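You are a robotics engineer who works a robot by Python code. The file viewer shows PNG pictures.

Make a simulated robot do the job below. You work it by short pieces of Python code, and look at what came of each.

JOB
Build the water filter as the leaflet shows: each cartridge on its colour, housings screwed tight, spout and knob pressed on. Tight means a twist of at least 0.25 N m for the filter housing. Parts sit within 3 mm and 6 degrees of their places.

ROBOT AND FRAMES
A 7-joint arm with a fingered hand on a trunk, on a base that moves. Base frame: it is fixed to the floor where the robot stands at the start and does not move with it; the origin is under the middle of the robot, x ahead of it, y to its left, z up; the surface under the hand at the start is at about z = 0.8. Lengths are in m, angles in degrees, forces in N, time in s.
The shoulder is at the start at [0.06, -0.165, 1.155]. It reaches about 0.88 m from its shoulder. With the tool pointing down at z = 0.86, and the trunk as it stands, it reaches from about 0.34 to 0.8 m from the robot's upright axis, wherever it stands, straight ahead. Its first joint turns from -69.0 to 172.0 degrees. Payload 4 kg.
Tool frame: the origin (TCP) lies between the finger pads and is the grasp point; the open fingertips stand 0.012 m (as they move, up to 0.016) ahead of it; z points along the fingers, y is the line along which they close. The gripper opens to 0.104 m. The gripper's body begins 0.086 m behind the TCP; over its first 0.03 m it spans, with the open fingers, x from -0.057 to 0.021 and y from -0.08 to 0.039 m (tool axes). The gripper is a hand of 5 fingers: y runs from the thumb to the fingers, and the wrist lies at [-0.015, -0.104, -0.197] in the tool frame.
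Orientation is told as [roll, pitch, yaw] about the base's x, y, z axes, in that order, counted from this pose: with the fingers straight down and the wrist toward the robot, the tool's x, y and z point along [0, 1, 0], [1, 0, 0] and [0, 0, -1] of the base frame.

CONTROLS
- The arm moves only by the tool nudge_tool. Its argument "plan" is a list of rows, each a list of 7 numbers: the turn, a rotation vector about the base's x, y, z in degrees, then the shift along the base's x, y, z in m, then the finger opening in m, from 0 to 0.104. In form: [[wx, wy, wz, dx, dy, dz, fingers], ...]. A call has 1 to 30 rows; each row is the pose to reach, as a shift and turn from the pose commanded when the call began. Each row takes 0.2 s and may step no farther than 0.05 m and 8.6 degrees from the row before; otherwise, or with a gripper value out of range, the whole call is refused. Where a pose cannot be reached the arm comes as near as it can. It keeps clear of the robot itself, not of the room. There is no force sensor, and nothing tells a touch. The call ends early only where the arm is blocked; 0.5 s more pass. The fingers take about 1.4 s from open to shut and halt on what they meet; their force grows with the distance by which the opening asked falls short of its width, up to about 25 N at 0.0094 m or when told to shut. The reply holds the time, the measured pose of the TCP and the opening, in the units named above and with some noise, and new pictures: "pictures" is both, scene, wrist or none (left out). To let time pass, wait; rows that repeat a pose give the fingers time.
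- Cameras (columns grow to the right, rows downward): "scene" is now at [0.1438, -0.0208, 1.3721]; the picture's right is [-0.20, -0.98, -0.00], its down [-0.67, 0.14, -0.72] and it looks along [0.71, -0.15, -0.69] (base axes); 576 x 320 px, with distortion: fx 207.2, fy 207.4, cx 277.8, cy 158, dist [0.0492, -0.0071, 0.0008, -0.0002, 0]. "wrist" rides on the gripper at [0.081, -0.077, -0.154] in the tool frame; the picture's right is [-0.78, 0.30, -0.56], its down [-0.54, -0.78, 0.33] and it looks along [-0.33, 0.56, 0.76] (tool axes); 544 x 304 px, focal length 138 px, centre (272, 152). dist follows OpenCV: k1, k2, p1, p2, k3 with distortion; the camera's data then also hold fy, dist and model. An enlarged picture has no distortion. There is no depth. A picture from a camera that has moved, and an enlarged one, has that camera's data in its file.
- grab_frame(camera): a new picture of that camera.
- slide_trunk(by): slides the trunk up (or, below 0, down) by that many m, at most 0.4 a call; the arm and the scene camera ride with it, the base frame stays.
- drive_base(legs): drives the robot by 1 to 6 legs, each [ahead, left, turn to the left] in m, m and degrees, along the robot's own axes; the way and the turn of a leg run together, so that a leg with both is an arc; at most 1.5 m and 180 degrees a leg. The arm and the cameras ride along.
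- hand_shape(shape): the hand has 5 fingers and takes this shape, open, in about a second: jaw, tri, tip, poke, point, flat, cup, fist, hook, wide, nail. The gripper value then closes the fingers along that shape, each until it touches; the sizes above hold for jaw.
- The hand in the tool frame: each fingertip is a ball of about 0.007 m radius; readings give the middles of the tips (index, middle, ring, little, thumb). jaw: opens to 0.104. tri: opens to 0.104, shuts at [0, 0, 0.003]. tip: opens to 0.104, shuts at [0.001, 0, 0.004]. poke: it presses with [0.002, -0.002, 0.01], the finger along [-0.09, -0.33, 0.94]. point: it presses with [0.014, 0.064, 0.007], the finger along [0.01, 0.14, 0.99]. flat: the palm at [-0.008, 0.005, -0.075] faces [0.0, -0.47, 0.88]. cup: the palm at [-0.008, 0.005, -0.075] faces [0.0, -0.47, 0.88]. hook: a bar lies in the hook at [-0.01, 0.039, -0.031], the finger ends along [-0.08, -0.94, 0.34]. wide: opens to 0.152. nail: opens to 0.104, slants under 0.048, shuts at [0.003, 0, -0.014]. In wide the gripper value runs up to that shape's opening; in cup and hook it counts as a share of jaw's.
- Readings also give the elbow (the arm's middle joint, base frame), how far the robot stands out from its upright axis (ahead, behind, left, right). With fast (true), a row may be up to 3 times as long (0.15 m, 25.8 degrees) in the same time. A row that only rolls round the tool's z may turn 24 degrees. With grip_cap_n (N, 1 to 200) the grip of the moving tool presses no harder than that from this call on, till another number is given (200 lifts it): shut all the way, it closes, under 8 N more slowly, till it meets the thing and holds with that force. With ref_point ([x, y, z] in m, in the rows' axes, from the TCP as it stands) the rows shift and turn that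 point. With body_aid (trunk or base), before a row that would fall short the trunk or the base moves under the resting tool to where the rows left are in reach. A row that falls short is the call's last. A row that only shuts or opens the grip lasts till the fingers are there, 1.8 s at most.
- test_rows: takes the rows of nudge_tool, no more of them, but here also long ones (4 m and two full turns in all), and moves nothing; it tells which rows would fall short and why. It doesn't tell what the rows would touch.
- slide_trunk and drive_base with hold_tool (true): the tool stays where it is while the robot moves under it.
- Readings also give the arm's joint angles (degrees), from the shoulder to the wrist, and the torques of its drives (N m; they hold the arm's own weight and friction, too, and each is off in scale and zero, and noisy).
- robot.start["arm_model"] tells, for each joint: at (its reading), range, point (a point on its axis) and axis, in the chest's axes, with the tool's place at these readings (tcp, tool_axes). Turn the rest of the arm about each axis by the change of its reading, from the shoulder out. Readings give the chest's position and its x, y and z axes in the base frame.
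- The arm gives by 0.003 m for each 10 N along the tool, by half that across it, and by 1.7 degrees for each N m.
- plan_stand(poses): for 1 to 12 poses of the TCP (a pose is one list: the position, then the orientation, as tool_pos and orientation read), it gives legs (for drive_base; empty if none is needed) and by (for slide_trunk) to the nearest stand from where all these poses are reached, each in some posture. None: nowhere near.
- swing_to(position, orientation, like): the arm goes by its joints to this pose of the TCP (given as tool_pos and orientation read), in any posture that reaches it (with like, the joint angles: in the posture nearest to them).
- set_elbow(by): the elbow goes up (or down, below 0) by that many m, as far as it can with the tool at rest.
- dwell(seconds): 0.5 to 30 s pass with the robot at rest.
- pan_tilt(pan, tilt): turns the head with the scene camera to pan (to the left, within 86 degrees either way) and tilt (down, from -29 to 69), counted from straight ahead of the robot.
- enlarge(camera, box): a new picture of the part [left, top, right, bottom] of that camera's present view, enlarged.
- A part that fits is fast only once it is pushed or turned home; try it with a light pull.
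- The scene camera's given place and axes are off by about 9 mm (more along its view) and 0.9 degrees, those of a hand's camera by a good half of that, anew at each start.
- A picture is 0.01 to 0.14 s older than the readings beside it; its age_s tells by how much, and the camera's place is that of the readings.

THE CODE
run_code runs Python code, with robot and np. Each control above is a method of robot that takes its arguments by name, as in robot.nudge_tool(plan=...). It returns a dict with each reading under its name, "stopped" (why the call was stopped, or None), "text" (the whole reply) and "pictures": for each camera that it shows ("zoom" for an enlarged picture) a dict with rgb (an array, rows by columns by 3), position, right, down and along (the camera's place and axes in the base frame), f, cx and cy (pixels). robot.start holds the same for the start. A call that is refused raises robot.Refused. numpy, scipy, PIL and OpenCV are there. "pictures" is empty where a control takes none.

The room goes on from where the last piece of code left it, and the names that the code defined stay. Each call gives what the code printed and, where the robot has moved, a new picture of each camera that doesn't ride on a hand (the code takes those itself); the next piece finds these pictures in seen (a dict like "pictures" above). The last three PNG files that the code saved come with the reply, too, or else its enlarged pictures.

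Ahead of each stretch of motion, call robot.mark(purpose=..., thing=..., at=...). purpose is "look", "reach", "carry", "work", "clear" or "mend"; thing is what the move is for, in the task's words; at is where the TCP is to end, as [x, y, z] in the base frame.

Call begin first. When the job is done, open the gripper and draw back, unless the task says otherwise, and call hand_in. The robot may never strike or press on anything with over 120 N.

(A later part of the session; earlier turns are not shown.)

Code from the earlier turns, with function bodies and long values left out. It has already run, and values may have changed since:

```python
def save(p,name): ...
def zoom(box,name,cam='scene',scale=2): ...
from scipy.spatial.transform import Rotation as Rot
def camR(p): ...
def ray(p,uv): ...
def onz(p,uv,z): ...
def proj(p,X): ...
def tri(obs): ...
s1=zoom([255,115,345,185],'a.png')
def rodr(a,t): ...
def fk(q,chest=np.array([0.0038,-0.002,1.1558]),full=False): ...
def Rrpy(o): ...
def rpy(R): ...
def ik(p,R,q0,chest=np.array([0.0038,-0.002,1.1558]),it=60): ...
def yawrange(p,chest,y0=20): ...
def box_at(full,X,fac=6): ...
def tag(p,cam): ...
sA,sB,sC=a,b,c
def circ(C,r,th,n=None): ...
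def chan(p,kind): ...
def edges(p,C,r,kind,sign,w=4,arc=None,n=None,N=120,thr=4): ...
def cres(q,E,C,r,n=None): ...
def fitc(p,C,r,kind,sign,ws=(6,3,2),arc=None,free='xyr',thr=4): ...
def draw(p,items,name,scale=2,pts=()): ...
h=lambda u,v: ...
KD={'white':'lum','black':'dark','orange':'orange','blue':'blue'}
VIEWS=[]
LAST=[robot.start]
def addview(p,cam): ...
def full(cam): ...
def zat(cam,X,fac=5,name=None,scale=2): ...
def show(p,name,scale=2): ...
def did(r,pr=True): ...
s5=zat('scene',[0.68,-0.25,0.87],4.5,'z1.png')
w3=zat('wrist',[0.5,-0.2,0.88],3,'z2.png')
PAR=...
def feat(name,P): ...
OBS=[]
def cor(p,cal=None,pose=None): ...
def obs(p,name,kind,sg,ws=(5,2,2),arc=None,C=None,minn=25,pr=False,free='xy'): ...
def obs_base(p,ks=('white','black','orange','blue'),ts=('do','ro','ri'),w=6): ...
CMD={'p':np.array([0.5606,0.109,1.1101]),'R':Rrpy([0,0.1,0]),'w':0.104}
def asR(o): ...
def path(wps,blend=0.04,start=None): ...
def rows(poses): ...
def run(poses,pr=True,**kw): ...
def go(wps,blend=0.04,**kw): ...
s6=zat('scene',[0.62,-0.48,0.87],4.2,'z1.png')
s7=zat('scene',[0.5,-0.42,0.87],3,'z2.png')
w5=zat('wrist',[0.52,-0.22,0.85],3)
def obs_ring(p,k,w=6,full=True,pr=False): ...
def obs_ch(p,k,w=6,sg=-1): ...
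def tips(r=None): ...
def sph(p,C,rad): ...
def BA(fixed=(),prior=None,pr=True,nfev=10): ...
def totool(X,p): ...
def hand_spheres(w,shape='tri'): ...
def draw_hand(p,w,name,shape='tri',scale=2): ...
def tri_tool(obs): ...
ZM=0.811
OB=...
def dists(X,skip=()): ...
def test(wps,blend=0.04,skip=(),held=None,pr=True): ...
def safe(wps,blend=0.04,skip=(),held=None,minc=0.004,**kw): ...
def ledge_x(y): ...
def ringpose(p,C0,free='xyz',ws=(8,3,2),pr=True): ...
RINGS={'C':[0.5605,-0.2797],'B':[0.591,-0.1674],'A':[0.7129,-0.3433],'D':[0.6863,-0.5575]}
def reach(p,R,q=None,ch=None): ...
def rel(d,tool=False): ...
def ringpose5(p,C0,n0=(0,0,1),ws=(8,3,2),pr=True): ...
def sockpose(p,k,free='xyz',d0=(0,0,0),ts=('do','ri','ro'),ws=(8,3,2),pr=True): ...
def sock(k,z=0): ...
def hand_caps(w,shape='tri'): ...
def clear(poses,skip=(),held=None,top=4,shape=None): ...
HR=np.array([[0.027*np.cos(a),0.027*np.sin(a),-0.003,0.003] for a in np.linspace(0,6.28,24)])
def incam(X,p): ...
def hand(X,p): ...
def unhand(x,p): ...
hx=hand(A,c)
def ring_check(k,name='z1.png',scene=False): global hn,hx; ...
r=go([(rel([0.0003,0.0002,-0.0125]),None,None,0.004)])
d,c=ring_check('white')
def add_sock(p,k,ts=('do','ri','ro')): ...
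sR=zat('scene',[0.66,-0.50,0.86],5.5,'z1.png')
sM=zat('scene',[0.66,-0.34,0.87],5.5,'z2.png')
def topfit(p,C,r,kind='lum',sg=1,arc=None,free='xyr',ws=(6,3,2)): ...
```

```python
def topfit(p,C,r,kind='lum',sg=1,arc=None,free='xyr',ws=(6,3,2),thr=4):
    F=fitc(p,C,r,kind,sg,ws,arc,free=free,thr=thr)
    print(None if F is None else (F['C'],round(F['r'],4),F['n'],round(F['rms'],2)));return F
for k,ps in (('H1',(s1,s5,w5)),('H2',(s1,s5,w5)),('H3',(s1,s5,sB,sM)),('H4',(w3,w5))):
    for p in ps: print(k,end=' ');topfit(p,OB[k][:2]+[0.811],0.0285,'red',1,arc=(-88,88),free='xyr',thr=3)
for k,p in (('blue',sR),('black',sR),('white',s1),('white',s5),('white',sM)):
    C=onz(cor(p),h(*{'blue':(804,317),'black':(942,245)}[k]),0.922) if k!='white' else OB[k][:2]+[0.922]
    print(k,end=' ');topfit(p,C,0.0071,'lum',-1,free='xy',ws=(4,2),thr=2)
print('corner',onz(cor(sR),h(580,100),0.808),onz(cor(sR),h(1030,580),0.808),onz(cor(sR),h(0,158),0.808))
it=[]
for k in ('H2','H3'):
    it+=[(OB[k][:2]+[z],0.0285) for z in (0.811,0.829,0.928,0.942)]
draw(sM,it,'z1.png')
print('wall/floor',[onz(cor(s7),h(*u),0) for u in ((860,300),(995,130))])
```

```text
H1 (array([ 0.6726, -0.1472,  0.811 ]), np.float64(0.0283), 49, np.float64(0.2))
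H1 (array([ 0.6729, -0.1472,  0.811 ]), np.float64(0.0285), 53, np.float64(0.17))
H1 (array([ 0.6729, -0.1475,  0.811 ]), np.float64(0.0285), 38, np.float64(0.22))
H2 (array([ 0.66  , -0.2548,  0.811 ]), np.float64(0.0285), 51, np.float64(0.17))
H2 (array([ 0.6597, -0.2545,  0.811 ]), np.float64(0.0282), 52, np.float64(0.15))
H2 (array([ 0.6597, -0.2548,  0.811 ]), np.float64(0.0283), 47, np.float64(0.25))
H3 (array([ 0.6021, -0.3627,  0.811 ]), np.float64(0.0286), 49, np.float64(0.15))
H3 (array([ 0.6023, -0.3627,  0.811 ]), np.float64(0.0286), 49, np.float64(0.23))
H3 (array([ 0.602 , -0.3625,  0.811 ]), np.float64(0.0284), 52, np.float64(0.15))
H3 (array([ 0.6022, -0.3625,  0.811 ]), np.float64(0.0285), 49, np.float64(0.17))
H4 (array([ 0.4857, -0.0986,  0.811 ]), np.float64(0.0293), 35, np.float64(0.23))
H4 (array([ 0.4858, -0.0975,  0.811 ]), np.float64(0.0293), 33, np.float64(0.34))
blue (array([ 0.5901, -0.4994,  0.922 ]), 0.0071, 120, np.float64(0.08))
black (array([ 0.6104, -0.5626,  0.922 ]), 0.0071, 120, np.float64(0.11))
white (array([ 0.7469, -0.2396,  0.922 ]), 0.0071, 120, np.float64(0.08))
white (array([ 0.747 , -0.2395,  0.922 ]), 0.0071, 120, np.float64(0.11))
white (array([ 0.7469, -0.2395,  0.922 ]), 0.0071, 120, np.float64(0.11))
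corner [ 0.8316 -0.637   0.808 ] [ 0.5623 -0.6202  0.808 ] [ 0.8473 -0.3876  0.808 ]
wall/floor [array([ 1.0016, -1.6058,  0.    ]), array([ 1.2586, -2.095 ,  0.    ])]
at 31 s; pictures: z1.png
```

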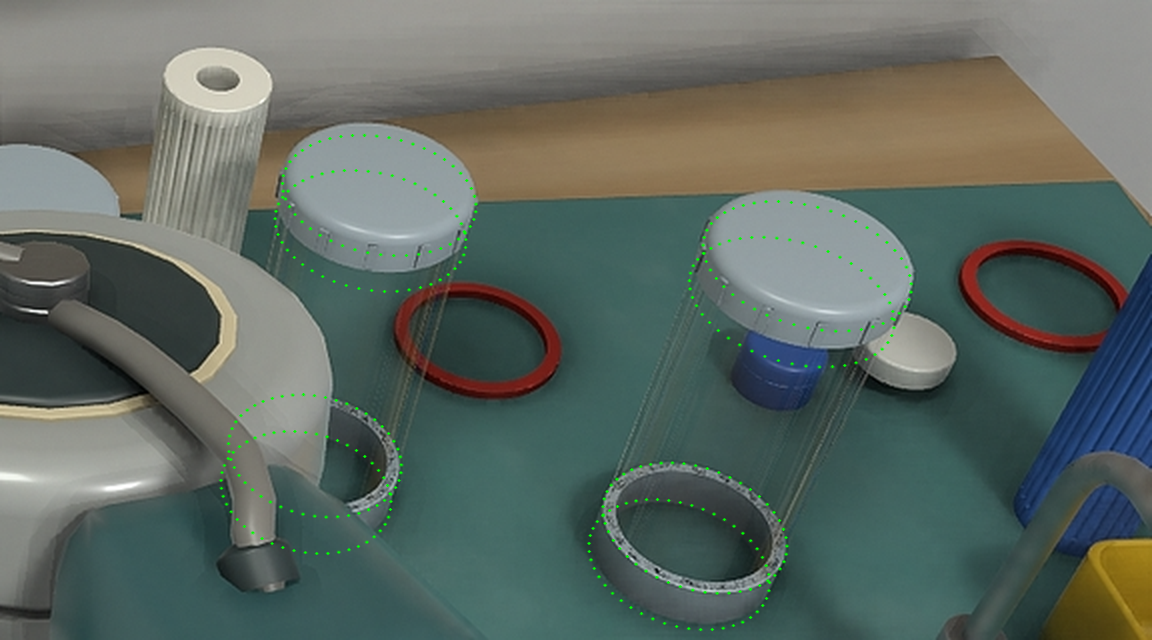

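```python
for k,xy in {'H1':(0.6728,-0.1473),'H2':(0.6598,-0.2547),'H3':(0.6022,-0.3626),'H4':(0.4852,-0.0990)}.items(): OB[k]=[*xy,0.0293,ZM,0.947]
for k,xy in {'blue':(0.5901,-0.4994),'black':(0.6104,-0.5626),'white':(0.7469,-0.2396),'orange':(0.5119,-0.1959)}.items(): OB[k]=[*xy,0.0177,ZM,0.922]
RINGS.update(A=[0.7134,-0.3426],B=[0.5926,-0.1679],D=[0.690,-0.5584])
_hc3=hand_caps
def hand_caps(w,shape='tri'):
    C=_hc3(w,shape)[:-10]
    for x in (0.006,-0.018,-0.042):
        C+=[(np.array([x,0.016,-0.090]),np.array([x,-0.015,-0.106]),0.0155),(np.array([x,-0.015,-0.106]),np.array([x*0.8-0.003,-0.042,-0.114]),0.017)]
    C+=[(np.array([-0.015,-0.060,-0.139]),np.array([-0.015,-0.104,-0.197]),0.034)]
    return C+_hc3(w,shape)[-3:]
_HS={}
def hand_spheres(w,shape='tri'):
    key=(round(w,3),shape)
    if key not in _HS:
        S=[]
        for a,b,r in hand_caps(key[0],shape):
            n=max(2,int(np.linalg.norm(b-a)/(0.5*r))+1);S+=[np.r_[a+(b-a)*t,r] for t in np.linspace(0,1,n)]
        _HS[key]=np.array(S)
    return _HS[key]
def Rt(yaw,ty=0,tx=0):
    """yaw, then a lean about the tool's own y (ty>0: fingers point toward tool +x) and x"""
    return Rrpy([0,0,yaw])@Rot.from_euler('yx',[ty,tx],degrees=True).as_matrix()
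CH=np.array([0.0425,0.0675,1.1555]);QN=np.array([60,73,-78,110,-141,67,-100.])
for k in 'BAD':
    print(k)
    for ty in (0,-5,-10,-15,5,10):
        out=[]
        for yaw in range(-135,41,5):
            R=Rt(yaw,ty);p=np.r_[RINGS[k],0.814]-R@[0,0,-0.005]
            c=clear([(p+[0,0,dz],R,0.056) for dz in (0,0.02,0.05,0.08)],skip=('mat',),top=1)
            if c[0][1][0]>0.003: out.append((c[0][1][0],yaw,c[0][0],reach(p,R) is not None))
        print('  ',ty,sorted([o for o in out if o[3]])[::-1][:4],'| unreached',sorted([o[:3] for o in out if not o[3]])[::-1][:2])
```

```text
B
   0 [(0.01, -75, 'orange', True), (0.0092, -80, 'orange', True), (0.009, -70, 'H4', True), (0.0079, -85, 'orange', True)] | unreached []
   -5 [(0.0158, -70, 'orange', True), (0.0156, -75, 'orange', True), (0.0152, -65, 'H4', True), (0.0142, -80, 'orange', True)] | unreached []
   -10 [(0.016, -70, 'H1', True), (0.0156, -65, 'H1', True), (0.0151, -75, 'H1', True), (0.0146, -60, 'H1', True)] | unreached []
   -15 [(0.0083, -70, 'H1', True), (0.0082, -65, 'H1', True), (0.0075, -60, 'H1', True), (0.007, -75, 'H1', True)] | unreached []
   5 [(0.0082, -115, 'H1', True), (0.0079, -120, 'H1', True), (0.0079, -125, 'H1', True), (0.0068, -110, 'orange', True)] | unreached [(0.0055, 40, 'H1')]
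   10 [(0.0135, -120, 'H1', True), (0.0135, -125, 'H1', True), (0.0104, -130, 'H1', True), (0.0096, -115, 'orange', True)] | unreached [(0.0041, 40, 'H1')]
A
   0 [] | unreached []
   -5 [] | unreached []
   -10 [] | unreached []
   -15 [] | unreached []
   5 [] | unreached []
   10 [] | unreached [(0.0033, 15, 'H3')]
D
   0 [] | unreached [(0.0072, 40, 'ledge'), (0.0066, 35, 'black')]
   -5 [] | unreached [(0.0042, 40, 'black')]
   -10 [] | unreached [(0.0088, -45, 'capB'), (0.0067, -40, 'black')]
   -15 [(0.0101, -30, 'black', True)] | unreached [(0.0129, -35, 'black'), (0.0112, -40, 'capB')]
   5 [] | unreached [(0.0074, 30, 'black'), (0.0049, 35, 'ledge')]
   10 [] | unreached [(0.007, 25, 'black'), (0.0039, 30, 'ledge')]
at 31 s; pictures: none, as the robot has not moved
```

```python
res=[]
for tx in (0,-3,-6,-9,3,6):
    out=[]
    for ty in (0,-5,-10,-15,5,10,15):
        for yaw in range(-60,41,4):
            R=Rt(yaw,ty,tx);p=np.r_[RINGS['A'],0.814]-R@[0,0,-0.005]
            c=clear([(p+[0,0,dz],R,0.056) for dz in (0,0.02)],skip=('mat',),top=3)
            out.append((c[0][1][0],yaw,ty,[(a,b[0]) for a,b in c]))
    out.sort(reverse=True);print(tx,[o for o in out if o[1]<0][:3],'\n    ty0',[o for o in out if o[2]==0 and o[1]<0][:1])
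print(Rt(0,0,-6)@[-0.015,-0.104,-0.197])
```

```text
0 [(0.0021, -32, 0, [('H3', 0.0021), ('H2', 0.003), ('H1', 0.0285)]), (0.0005, -44, 5, [('H2', 0.0005), ('H3', 0.002), ('knob', 0.028)]), (0.0001, -36, 0, [('H2', 0.0001), ('H3', 0.0057), ('H1', 0.0286)])] 
    ty0 [(0.0021, -32, 0, [('H3', 0.0021), ('H2', 0.003), ('H1', 0.0285)])]
-3 [(-0.0015, -32, 0, [('H2', -0.0015), ('H3', -0.0002), ('H1', 0.0214)]), (-0.0029, -40, 5, [('H3', -0.0029), ('H2', 0.0017), ('knob', 0.0293)]), (-0.0038, -44, 5, [('H2', -0.0038), ('H3', 0.0017), ('knob', 0.0291)])] 
    ty0 [(-0.0015, -32, 0, [('H2', -0.0015), ('H3', -0.0002), ('H1', 0.0214)])]
-6 [(-0.0031, -40, 5, [('H3', -0.0031), ('H2', -0.001), ('H1', 0.0238)]), (-0.0033, -8, -15, [('H2', -0.0033), ('H3', 0.0002), ('H1', 0.0128)]), (-0.0046, -48, 10, [('H3', -0.0046), ('H2', -0.0017), ('knob', 0.0265)])] 
    ty0 [(-0.0055, -32, 0, [('H2', -0.0055), ('H3', -0.0016), ('H1', 0.0148)])]
-9 [(-0.0024, -8, -15, [('H3', -0.0024), ('H2', -0.0021), ('H1', 0.0162)]), (-0.0037, -16, -10, [('H2', -0.0037), ('H3', -0.0018), ('H1', 0.0072)]), (-0.0045, -40, 5, [('H2', -0.0045), ('H3', -0.003), ('H1', 0.016)])] 
    ty0 [(-0.0081, -32, 0, [('H2', -0.0081), ('H3', -0.0023), ('H1', 0.0089)])]
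3 [(0.0051, -32, 0, [('H3', 0.0051), ('H2', 0.0078), ('knob', 0.0352)]), (0.0049, -36, 0, [('H2', 0.0049), ('H3', 0.0081), ('knob', 0.0336)]), (0.0031, -44, 5, [('H3', 0.0031), ('H2', 0.0056), ('knob', 0.027)])] 
    ty0 [(0.0051, -32, 0, [('H3', 0.0051), ('H2', 0.0078), ('knob', 0.0352)])]
6 [(0.0103, -36, 0, [('H2', 0.0103), ('H3', 0.0112), ('knob', 0.033)]), (0.009, -32, 0, [('H3', 0.009), ('H2', 0.0128), ('knob', 0.0349)]), (0.0076, -48, 5, [('H2', 0.0076), ('H3', 0.0077), ('ledge', 0.0244)])] 
    ty0 [(0.0103, -36, 0, [('H2', 0.0103), ('H3', 0.0112), ('knob', 0.033)])]
[-0.124 -0.015  0.185]
at 31 s; pictures: none, as the robot has not moved
```

```python
def release(w,**kw):
    return [(CMD['p'].copy(),CMD['R'],w)]
def chain(first,wps,blend=0.04):
    p,R,w=first[-1];return first+path(wps,blend,start={'p':p,'R':R,'w':w})
def check(ps,skip=(),held=None,minc=0.004,first=0):
    k=int(np.ceil(len(ps)/30));t=robot.test_rows(plan=rows(ps[::-1][::k][::-1]))['text'].split('\nfingertips')[0];cl=clear(ps[first:],skip,held)
    print(len(ps),'rows:',t,'|',cl)
    if 'short' in t or cl[0][1][0]<minc: raise RuntimeError('not run')
    return ps
def ring_hover(k,R,z): return np.r_[RINGS[k],0.814]-R@[0.0005,0,-0.005]+[0,0,z]
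RB=Rt(-72,-2);pb=ring_hover('B',RB,0.022)
p0=CMD['p'].copy()
ps1=chain(release(0.057),[(p0+[0,0,0.008],None,0.061,0.006),(p0+[0,0,0.04],None,None,0.025)],0.003)
robot.mark(purpose='clear',thing='sealing ring',at=list(map(float,p0+[0,0,0.04])))
ps=chain(release(0.057),[(p0+[0,0,0.008],None,0.061,0.006),(p0+[-0.01,-0.01,0.145],None),(np.r_[pb[:2],0.985],RB),(pb+[0,0,0.04],None,0.056),(pb,None,None,0.025)],[0.003,0.06,0.03,0.01])
check(ps,skip=('base','boss_white','pin_white'))
n=6;run(ps[:n],pr=False)
print(LAST[0]['tool_pos'])
c=zat('wrist',sock('white',0.85),4);S=sockpose(c,'white');A=ringpose(c,S-[0,0,0.0145]);print((A-S)*1e3);add_sock(c,'white');draw(c,[(A,0.0293)],'z1.png')
for k in ('orange','blue','black'):
    c=zat('wrist',sock(k,0.85),3.5);show(c,'z2.png') if k=='orange' else 0
    if k=='orange': add_sock(c,k)
robot.mark(purpose='reach',thing='sealing ring',at=list(map(float,pb-[0,0,0.022])))
r=run(ps[n:]);print(r['fingertips'])
Cr=np.r_[RINGS['B'],0.814];c=zat('wrist',Cr,3.2);A=ringpose(c,Cr);print(hand(A,c));draw(c,[(A,0.0293)],'z3.png')
```

```text
19 rows: every row is in reach | [('boss_orange', (0.0069, 1)), ('orange', (0.013, 18)), ('mat', (0.0211, 18)), ('H4', (0.0219, 18))]
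[0.7152, 0.1572, 0.9604]
socket white shift mm [1.4 1.9 0.8] {'do': 200, 'ri': 200, 'ro': 195} med 0.17
ring [0.727  0.1754 0.8451] n 126 med 0.12
[  0.1912   0.009  -13.329 ]
t 36.2 pos [0.592, -0.1684, 0.8312] ori [-1.9, 0.1, -71.7] w 0.0561 err mm [ 0.  -0.3  0.2] deg [ 0.1 -0.1  0.3] 
  q [85.5, 42.6, -105.6, 97.3, -123.6, 97.1, -50.1] tq [19.6, -1.61, 8.12, 0.01, -0.41, 0.48, 0.18] chz 1.158
[[-0.0002, 0.035, -0.0075], [-0.0088, -0.0041, -0.0461], [-0.025, -0.0069, -0.0557], [-0.0358, -0.0083, -0.0609], [0.0, -0.0365, -0.0083]]
ring [ 0.5936 -0.1663  0.8134] n 161 med 0.15
[ 0.0037 -0.0016  0.0189]
at 36 s; pictures: scene, z1.png, z2.png, z3.png
```

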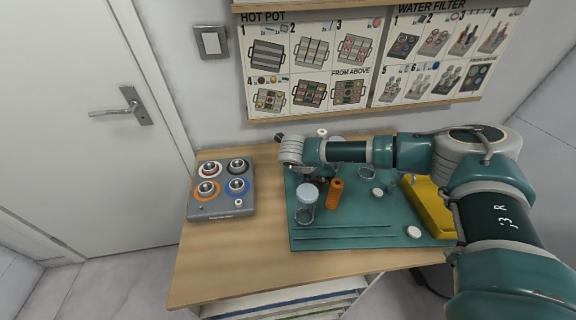

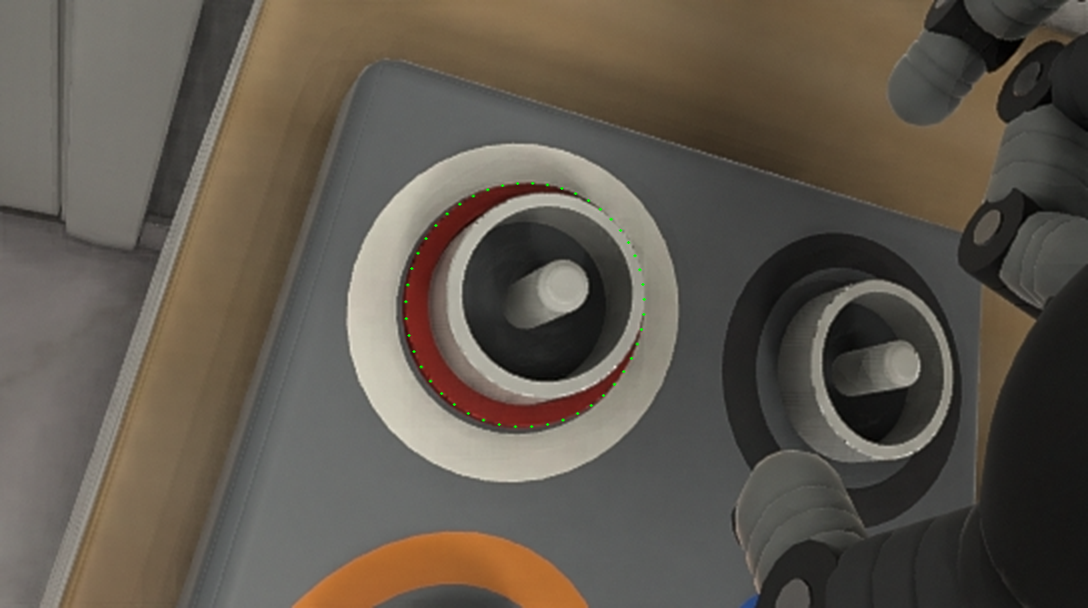

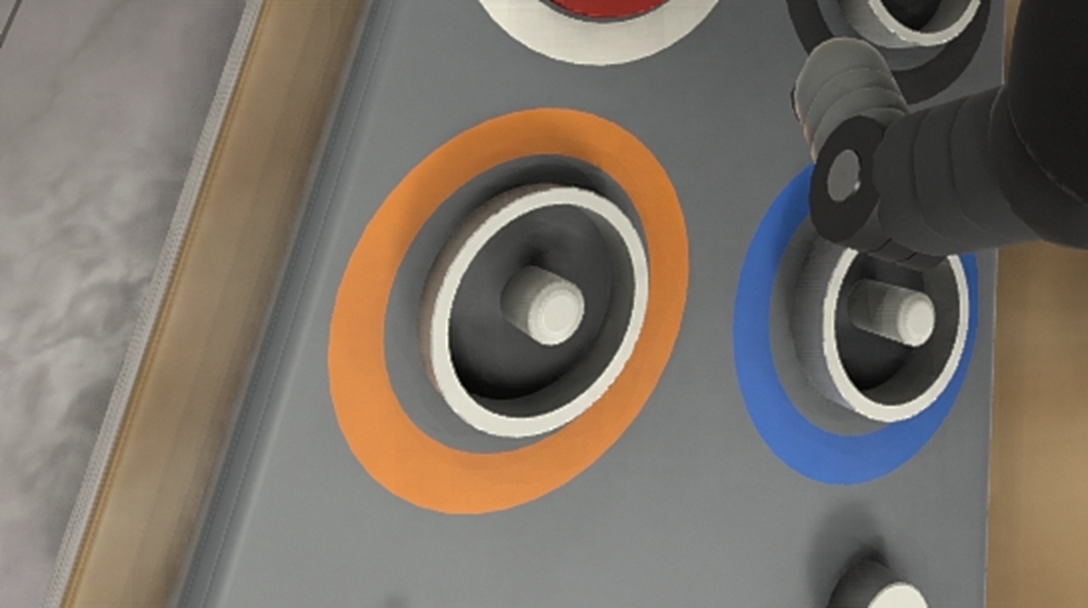

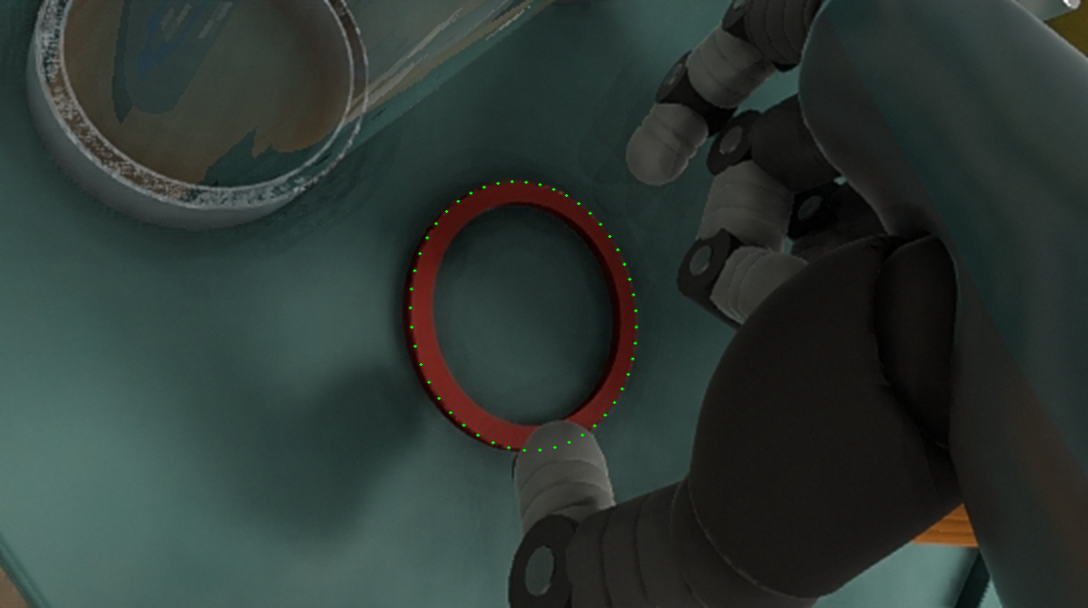

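```python
TGT=np.array([0.0010,-0.0006,-0.0055])
def ring_down(Cr,name='z1.png'):
    c=zat('wrist',Cr,3.2);A=ringpose(c,Cr,pr=False);d=hand(A,c)-TGT
    D=CMD['R']@d
    r=go([(rel([D[0],D[1],D[2]+0.006]),None,None,0.01),(rel(D),None,None,0.003)],0.002);print(r['fingertips'])
    c=zat('wrist',Cr,3.2);A=ringpose(c,Cr);print(hand(A,c));draw(c,[(A,0.0293)],name);return hand(A,c)
x=ring_down(Cr)
```

```text
t 37.2 pos [0.593, -0.1677, 0.8106] ori [-1.8, 0.0, -71.7] w 0.0555 err mm [-0.4 -1.1  4.1] deg [ 0.1 -0.2  0.3] 
  q [83.3, 41.4, -106.3, 95.2, -125.1, 95.2, -49.2] tq [16.92, -2.18, 7.22, 0.32, -0.12, -0.18, 0.21] chz 1.1588
[[-0.0002, 0.035, -0.0075], [-0.0088, -0.0041, -0.0461], [-0.025, -0.0069, -0.0557], [-0.0374, -0.0077, -0.062], [0.0, -0.0365, -0.0083]]
ring [ 0.5939 -0.1666  0.8129] n 122 med 0.13
[ 0.0007 -0.0006 -0.0025]
at 37 s; pictures: scene, z1.png
```

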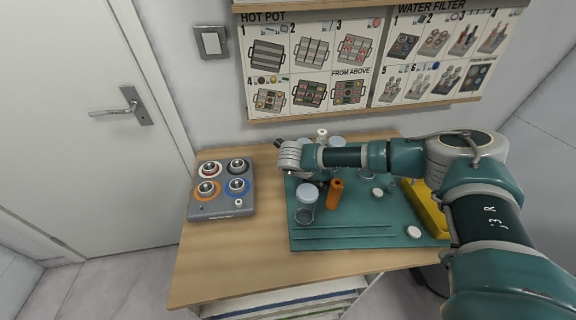

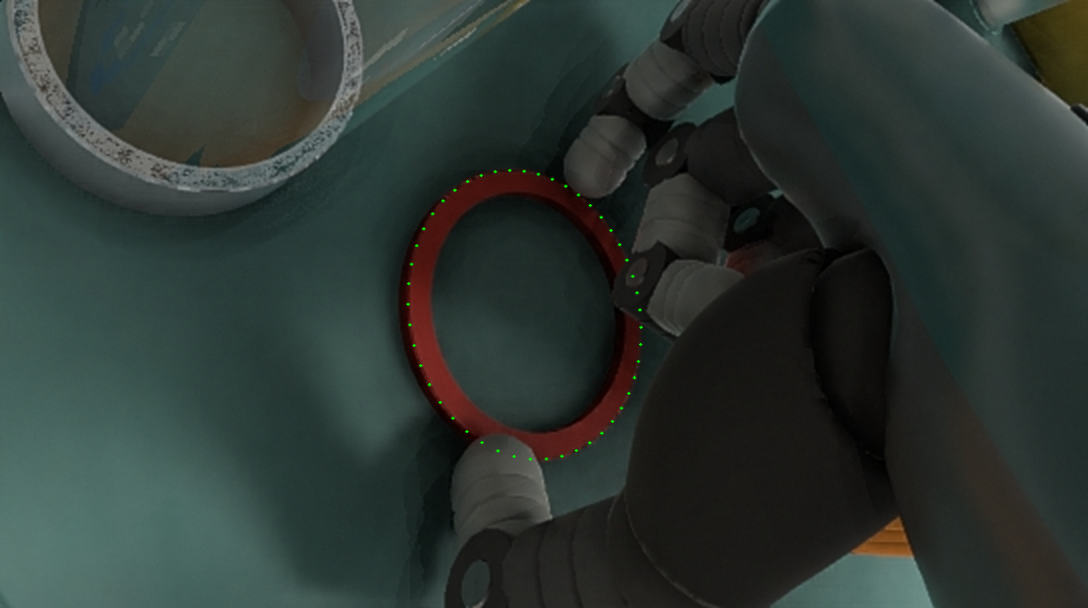

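```python
def ring_grab(Cr,to):
    global hx
    r=run([(CMD['p'],CMD['R'],0.0)],grip_cap_n=5);print(r['fingertips'])
    c=zat('wrist',Cr,3.2);A=ringpose(c,Cr);hx=hand(A,c);print(hx);draw(c,[(A,0.0293)],'z1.png')
    robot.mark(purpose='carry',thing='sealing ring',at=list(map(float,sock(to,0.838))))
    r=go([(rel([0,0,0.024]),None,None,0.008)]);print(r['fingertips'])
    C0=np.array(r['tool_pos'])+[0,0,0.005];c=zat('wrist',C0,3.2);A,n=ringpose5(c,unhand(hx,c));hx=hand(A,c);print(hx);draw(c,[(A,0.0293,n)],'z2.png');return n
n=ring_grab(Cr,'orange')
```

```text
t 37.9 pos [0.5937, -0.1671, 0.8102] ori [-1.7, -0.1, -71.7] w 0.0524 err mm [ 0.3 -0.5  3.7] deg [-0.  -0.3  0.3] 
  q [83.2, 41.3, -106.4, 95.1, -125.2, 95.0, -49.2] tq [17.37, -0.86, 6.51, 0.4, 0.2, 0.17, 0.06] chz 1.1588
[[-0.0006, 0.0327, -0.0103], [-0.0089, -0.0044, -0.0479], [-0.025, -0.0069, -0.0557], [-0.036, -0.0078, -0.0636], [0.0001, -0.0331, -0.0117]]
ring [ 0.5954 -0.1668  0.8126] n 121 med 0.15
[ 0.0004 -0.0002 -0.0039]
t 39.2 pos [0.5933, -0.1676, 0.8307] ori [-1.8, 0.2, -71.8] w 0.0506 err mm [-0.1 -1.   0.2] deg [ 0.3 -0.1  0.2] 
  q [85.2, 42.2, -105.4, 96.8, -123.7, 97.0, -50.1] tq [19.62, -2.04, 8.72, 0.02, -0.39, 0.51, 0.17] chz 1.1583
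[[0.0007, 0.0312, -0.0117], [-0.0081, -0.0029, -0.0566], [-0.0248, -0.0056, -0.0635], [-0.0372, -0.0064, -0.0693], [0.0021, -0.033, -0.0125]]
ring [ 0.5943 -0.1659  0.8357] tilt [ 0.5 -0.8] n 303 med 0.15
[ 0.0009 -0.0007 -0.0051]
at 39 s; pictures: scene, z1.png, z2.png
```

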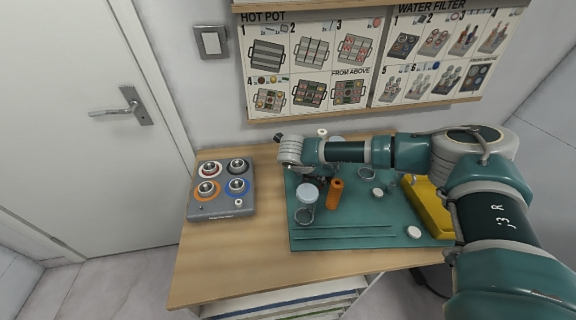

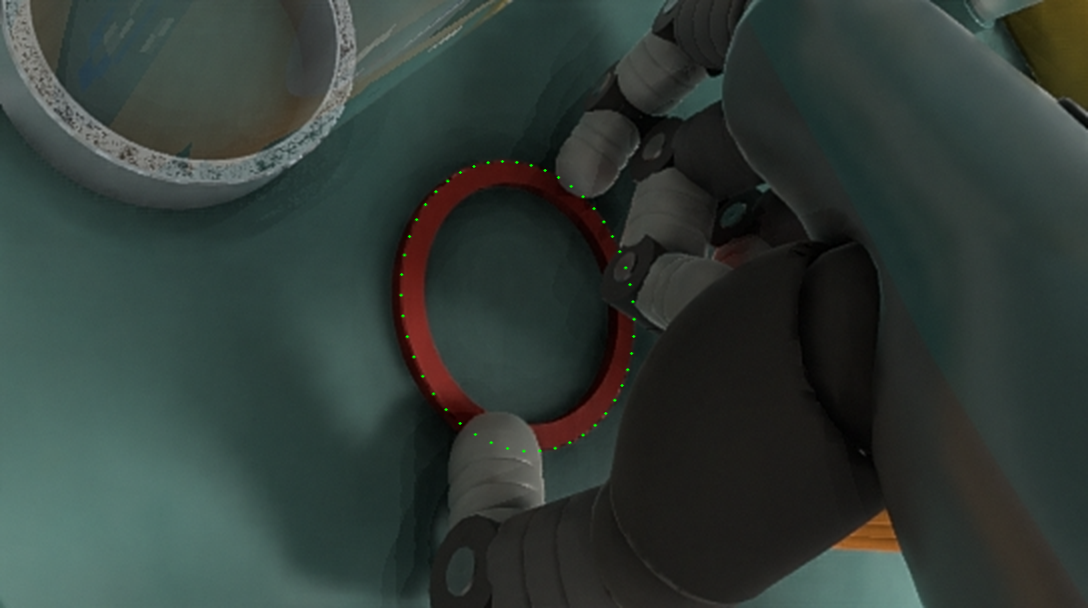

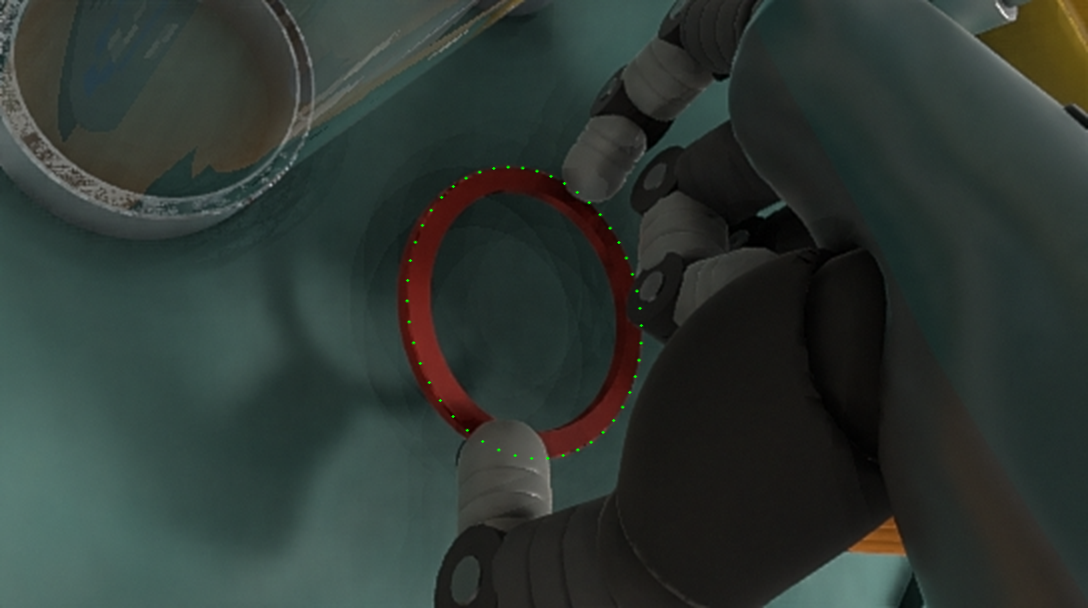

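```python
def level(n,dyaw):
    ax=np.cross(n,[0,0,1]);return Rot.from_euler('z',dyaw,degrees=True).as_matrix()@Rot.from_rotvec(ax).as_matrix()@CMD['R']
def yawof(R): return np.degrees(np.arctan2(R[1,1],R[0,1]))
def ring_carry(k,n,yaw,via=None,blend=0.05):
    R=level(n,yaw-yawof(CMD['R']));p=sock(k,PAR['zb']+PAR['hr']+0.008)-R@hx
    wp=(via or [(np.r_[CMD['p'][:2],0.975],None,None,0.035)])+[(np.r_[p[:2],0.965],R),(p,None,None,0.03)]
    run(check(path(wp,blend),skip=('pin_'+k,'boss_'+k),held=HR))
    return ring_check(k,scene=True)
d,c=ring_carry('orange',n,-48)
```

```text
16 rows: every row is in reach | [('orange', (0.0148, 1)), ('base', (0.0196, 15)), ('H1', (0.0219, 3)), ('H2', (0.0261, 1))]
t 42.9 pos [0.6327, 0.1805, 0.8601] ori [-1.7, -0.8, -47.9] w 0.0506 err mm [ 0.  -0.2 -0.5] deg [0.2 0.1 0.1] 
  q [82.5, -6.1, -97.9, 64.7, -125.9, 100.7, -61.2] tq [22.26, -3.41, 7.65, 0.09, -0.49, 0.37, 0.38] chz 1.1601
ring [0.6328 0.1803 0.8673] tilt [0.7 0.5] n 268 med 0.17
socket orange shift mm [0.4 0.2 1.5] {'do': 166, 'ri': 41, 'ro': 44} med 0.21
in hand [ 0.0012 -0.0005 -0.005 ] ring-rim mm [-0.6 -1.9  8.2]
socket orange shift mm [-0. -0.  0.] {'do': 129, 'ri': 53, 'ro': 73} med 0.18
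ring [0.6323 0.1798 0.8658] n 119 med 0.41
scene ring-rim [-0.7 -2.1  8.2]
at 43 s; pictures: scene, z1.png, z2.png
```

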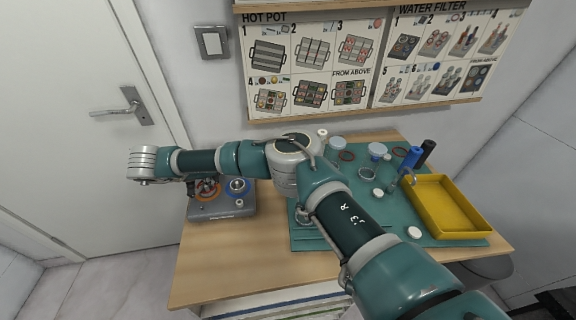

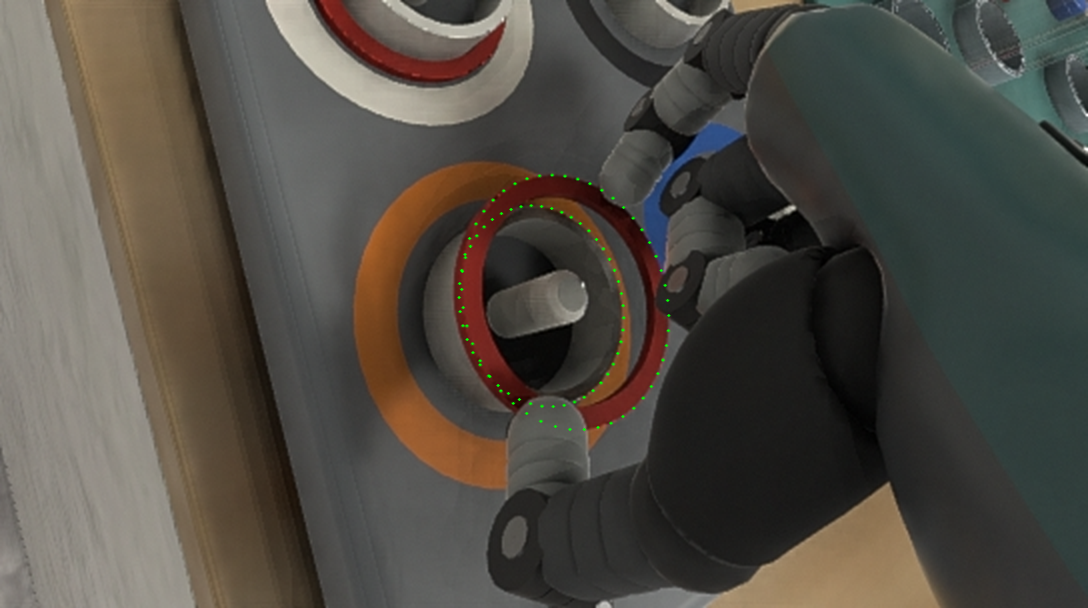

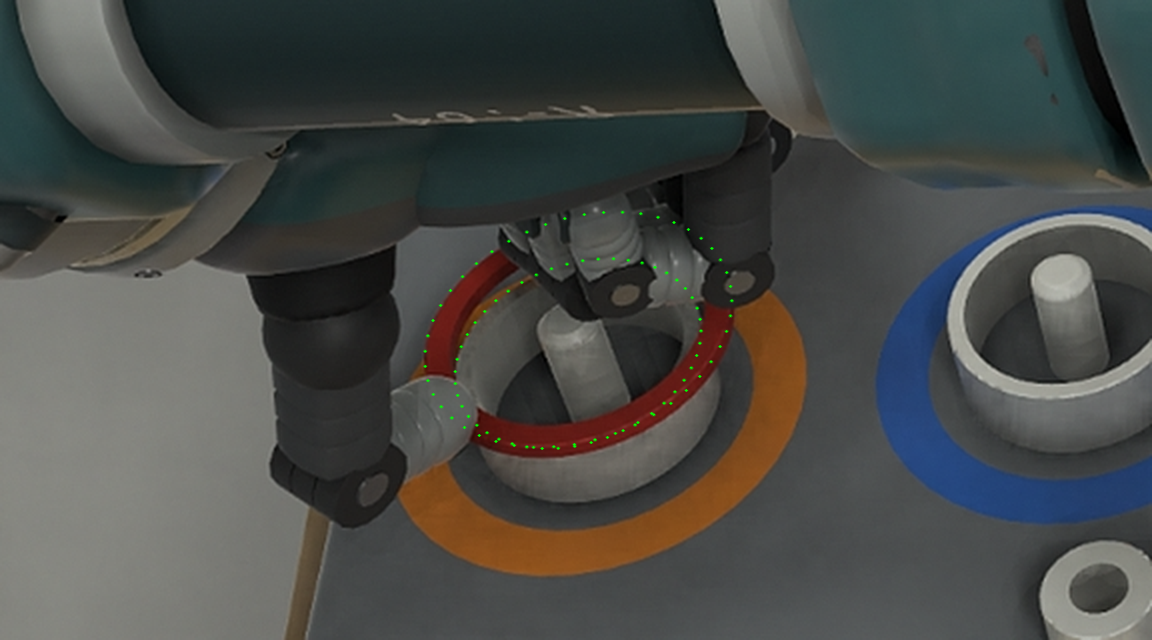

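```python
def ring_seat(k,d):
    for i in range(3):
        if np.hypot(d[0],d[1])<0.00065 and d[2]<0.007: break
        go([(rel([-d[0],-d[1],min(0,0.0048-d[2])]),None,None,0.004)]);d,c=ring_check(k)
    else:
        if np.hypot(d[0],d[1])>0.00065: return d
    go([(rel([-d[0],-d[1],-0.003-d[2]]),None,None,0.003)]);d,c=ring_check(k,'z2.png')
    if d[2]>-0.001 or np.hypot(d[0],d[1])>0.0012: return d
    go([(rel([-d[0]/2,-d[1]/2,-0.0153-d[2]]),None,None,0.004)]);d,c=ring_check(k,'z3.png');return d
d=ring_seat('orange',d)
```

```text
t 43.5 pos [0.6343, 0.1827, 0.858] ori [-1.7, -0.8, -47.9] w 0.0506 err mm [1.1 0.2 0.9] deg [0.2 0.1 0.1] 
  q [82.3, -6.6, -98.2, 63.9, -126.0, 100.3, -61.3] tq [21.37, -2.46, 7.01, 0.42, -0.58, 0.29, 0.22] chz 1.1601
ring [0.6344 0.1832 0.863 ] tilt [0.5 0.9] n 214 med 0.17
socket orange shift mm [1.4 0.7 0. ] {'do': 160, 'ri': 74, 'ro': 46} med 0.16
in hand [ 0.0014 -0.0008 -0.0052] ring-rim mm [0.  0.6 5.4]
t 44.4 pos [0.6332, 0.1821, 0.8505] ori [-1.7, -0.7, -48.0] w 0.0506 err mm [-0.   0.1  1.8] deg [0.2 0.1 0. ] 
  q [81.6, -6.8, -98.7, 63.3, -126.3, 99.6, -61.2] tq [21.37, -3.7, 7.15, -0.18, -0.56, 0.28, 0.34] chz 1.1601
ring [0.6344 0.185  0.859 ] tilt [2.4 4.2] n 197 med 0.16
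socket orange shift mm [0.9 1.8 0. ] {'do': 146, 'ri': 177, 'ro': 198} med 0.19
in hand [ 0.0023 -0.0017 -0.009 ] ring-rim mm [0.6 1.3 1.4]
at 44 s; pictures: scene, z1.png, z2.png
```

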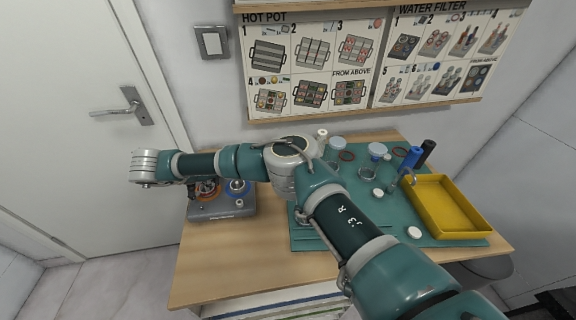

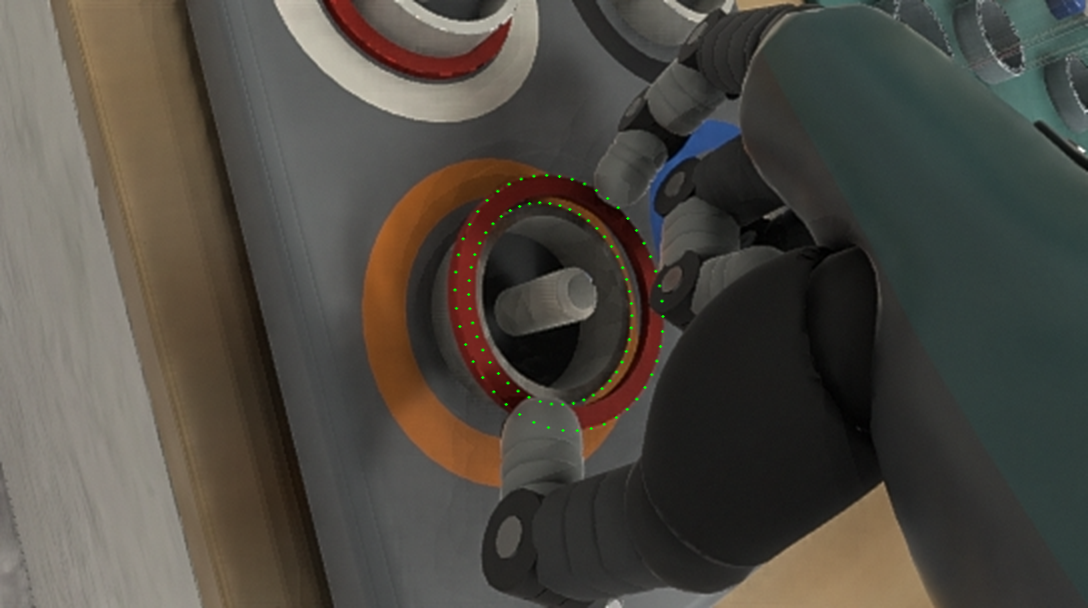

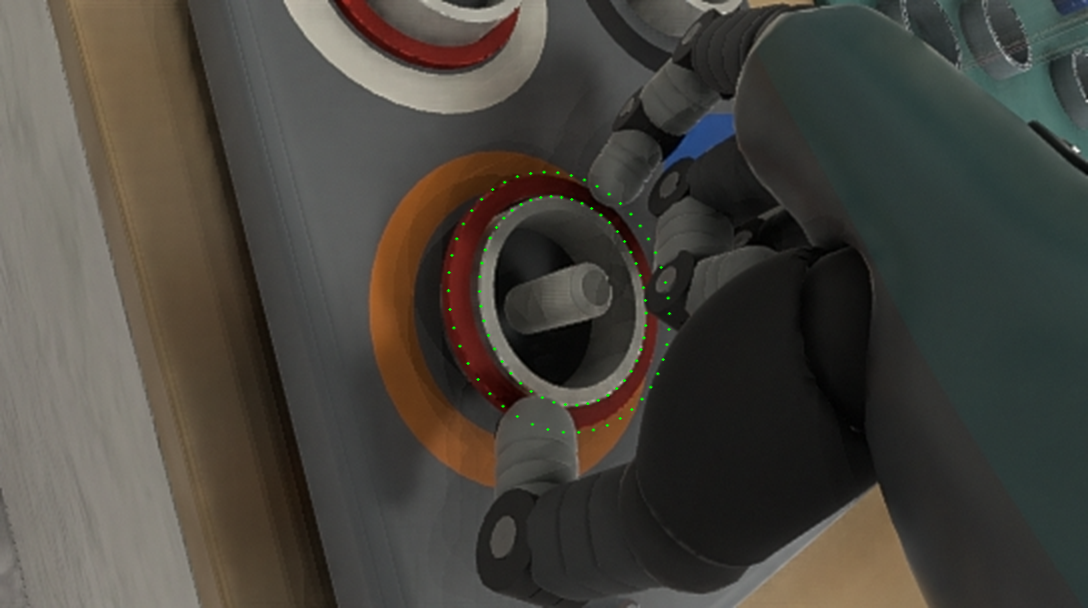

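```python
_chan=chan
MODE={'orange':False}
def chan(p,kind):
    if kind=='red' and MODE['orange']:
        I=p['rgb'].astype(float);return np.maximum(I[...,0]-1.9*I[...,1],-15)
    return _chan(p,kind)
MODE['orange']=True
c=[v for v in VIEWS if v['cam']=='wrist'][-1]
A,n=ringpose5(c,unhand([0.0014,-0.0008,-0.0052],c),ws=(3,2));hx=hand(A,c);S=sockpose(c,'orange');d=A-S;print(hx,d*1e3);draw(c,[(A,0.0293,n),(S,0.0237)],'z1.png')
```

```text
ring [0.6344 0.1836 0.855 ] tilt [0.5 0.4] n 221 med 0.12
socket orange shift mm [0.9 1.8 0. ] {'do': 146, 'ri': 177, 'ro': 198} med 0.19
[ 0.0014 -0.0008 -0.0049] [ 0.5264 -0.1294 -2.5852]
at 44 s; pictures: z1.png
```

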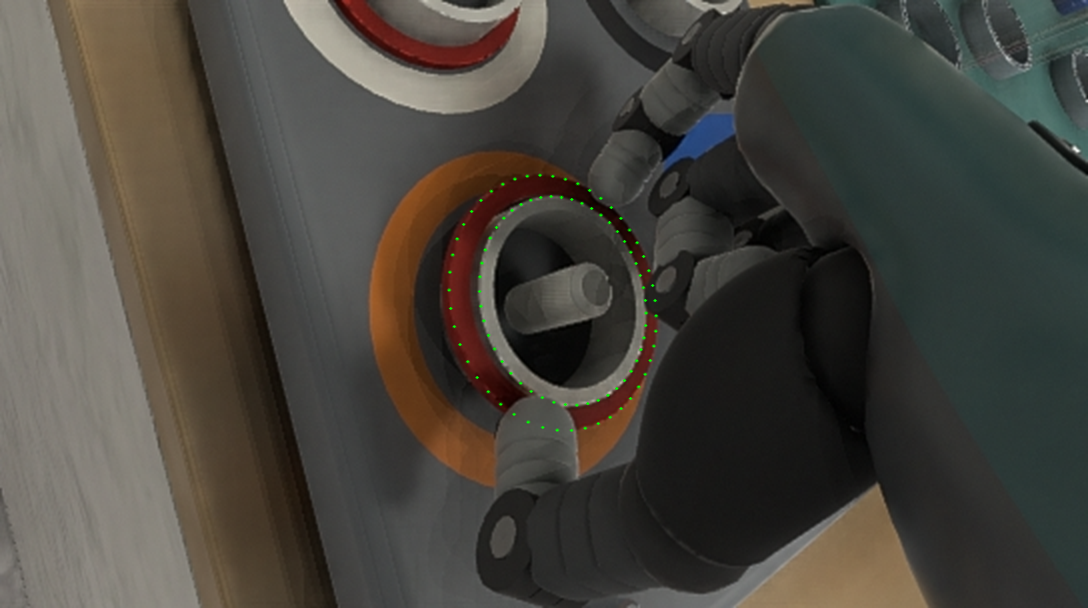

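```python
go([(rel([-0.0003,0,-0.0150-d[2]]),None,None,0.004)]);d,c=ring_check('orange','z1.png');MODE['orange']=False
b=zat('scene',np.array(LAST[0]['tool_pos'])+[-0.03,0.03,0.09],4.5);draw_hand(b,0.051,'z2.png','nail');draw_hand(s6,0.0755,'z3.png','tri')
```

```text
t 45.5 pos [0.6331, 0.183, 0.839] ori [-1.6, -0.7, -48.0] w 0.0505 err mm [0.2 1.  2.7] deg [0.3 0.1 0. ] 
  q [80.5, -7.1, -99.4, 62.6, -126.9, 98.6, -60.7] tq [19.49, -3.51, 6.33, 0.22, -0.04, 0.23, 0.14] chz 1.1602
ring [0.6326 0.184  0.8451] tilt [ 0.2 -0.7] n 147 med 0.11
socket orange shift mm [0.  1.5 1.3] {'do': 116, 'ri': 134, 'ro': 155} med 0.24
in hand [ 0.0015 -0.0003 -0.0052] ring-rim mm [ -0.4   0.5 -13.8]
at 46 s; pictures: scene, z1.png, z2.png, z3.png
```

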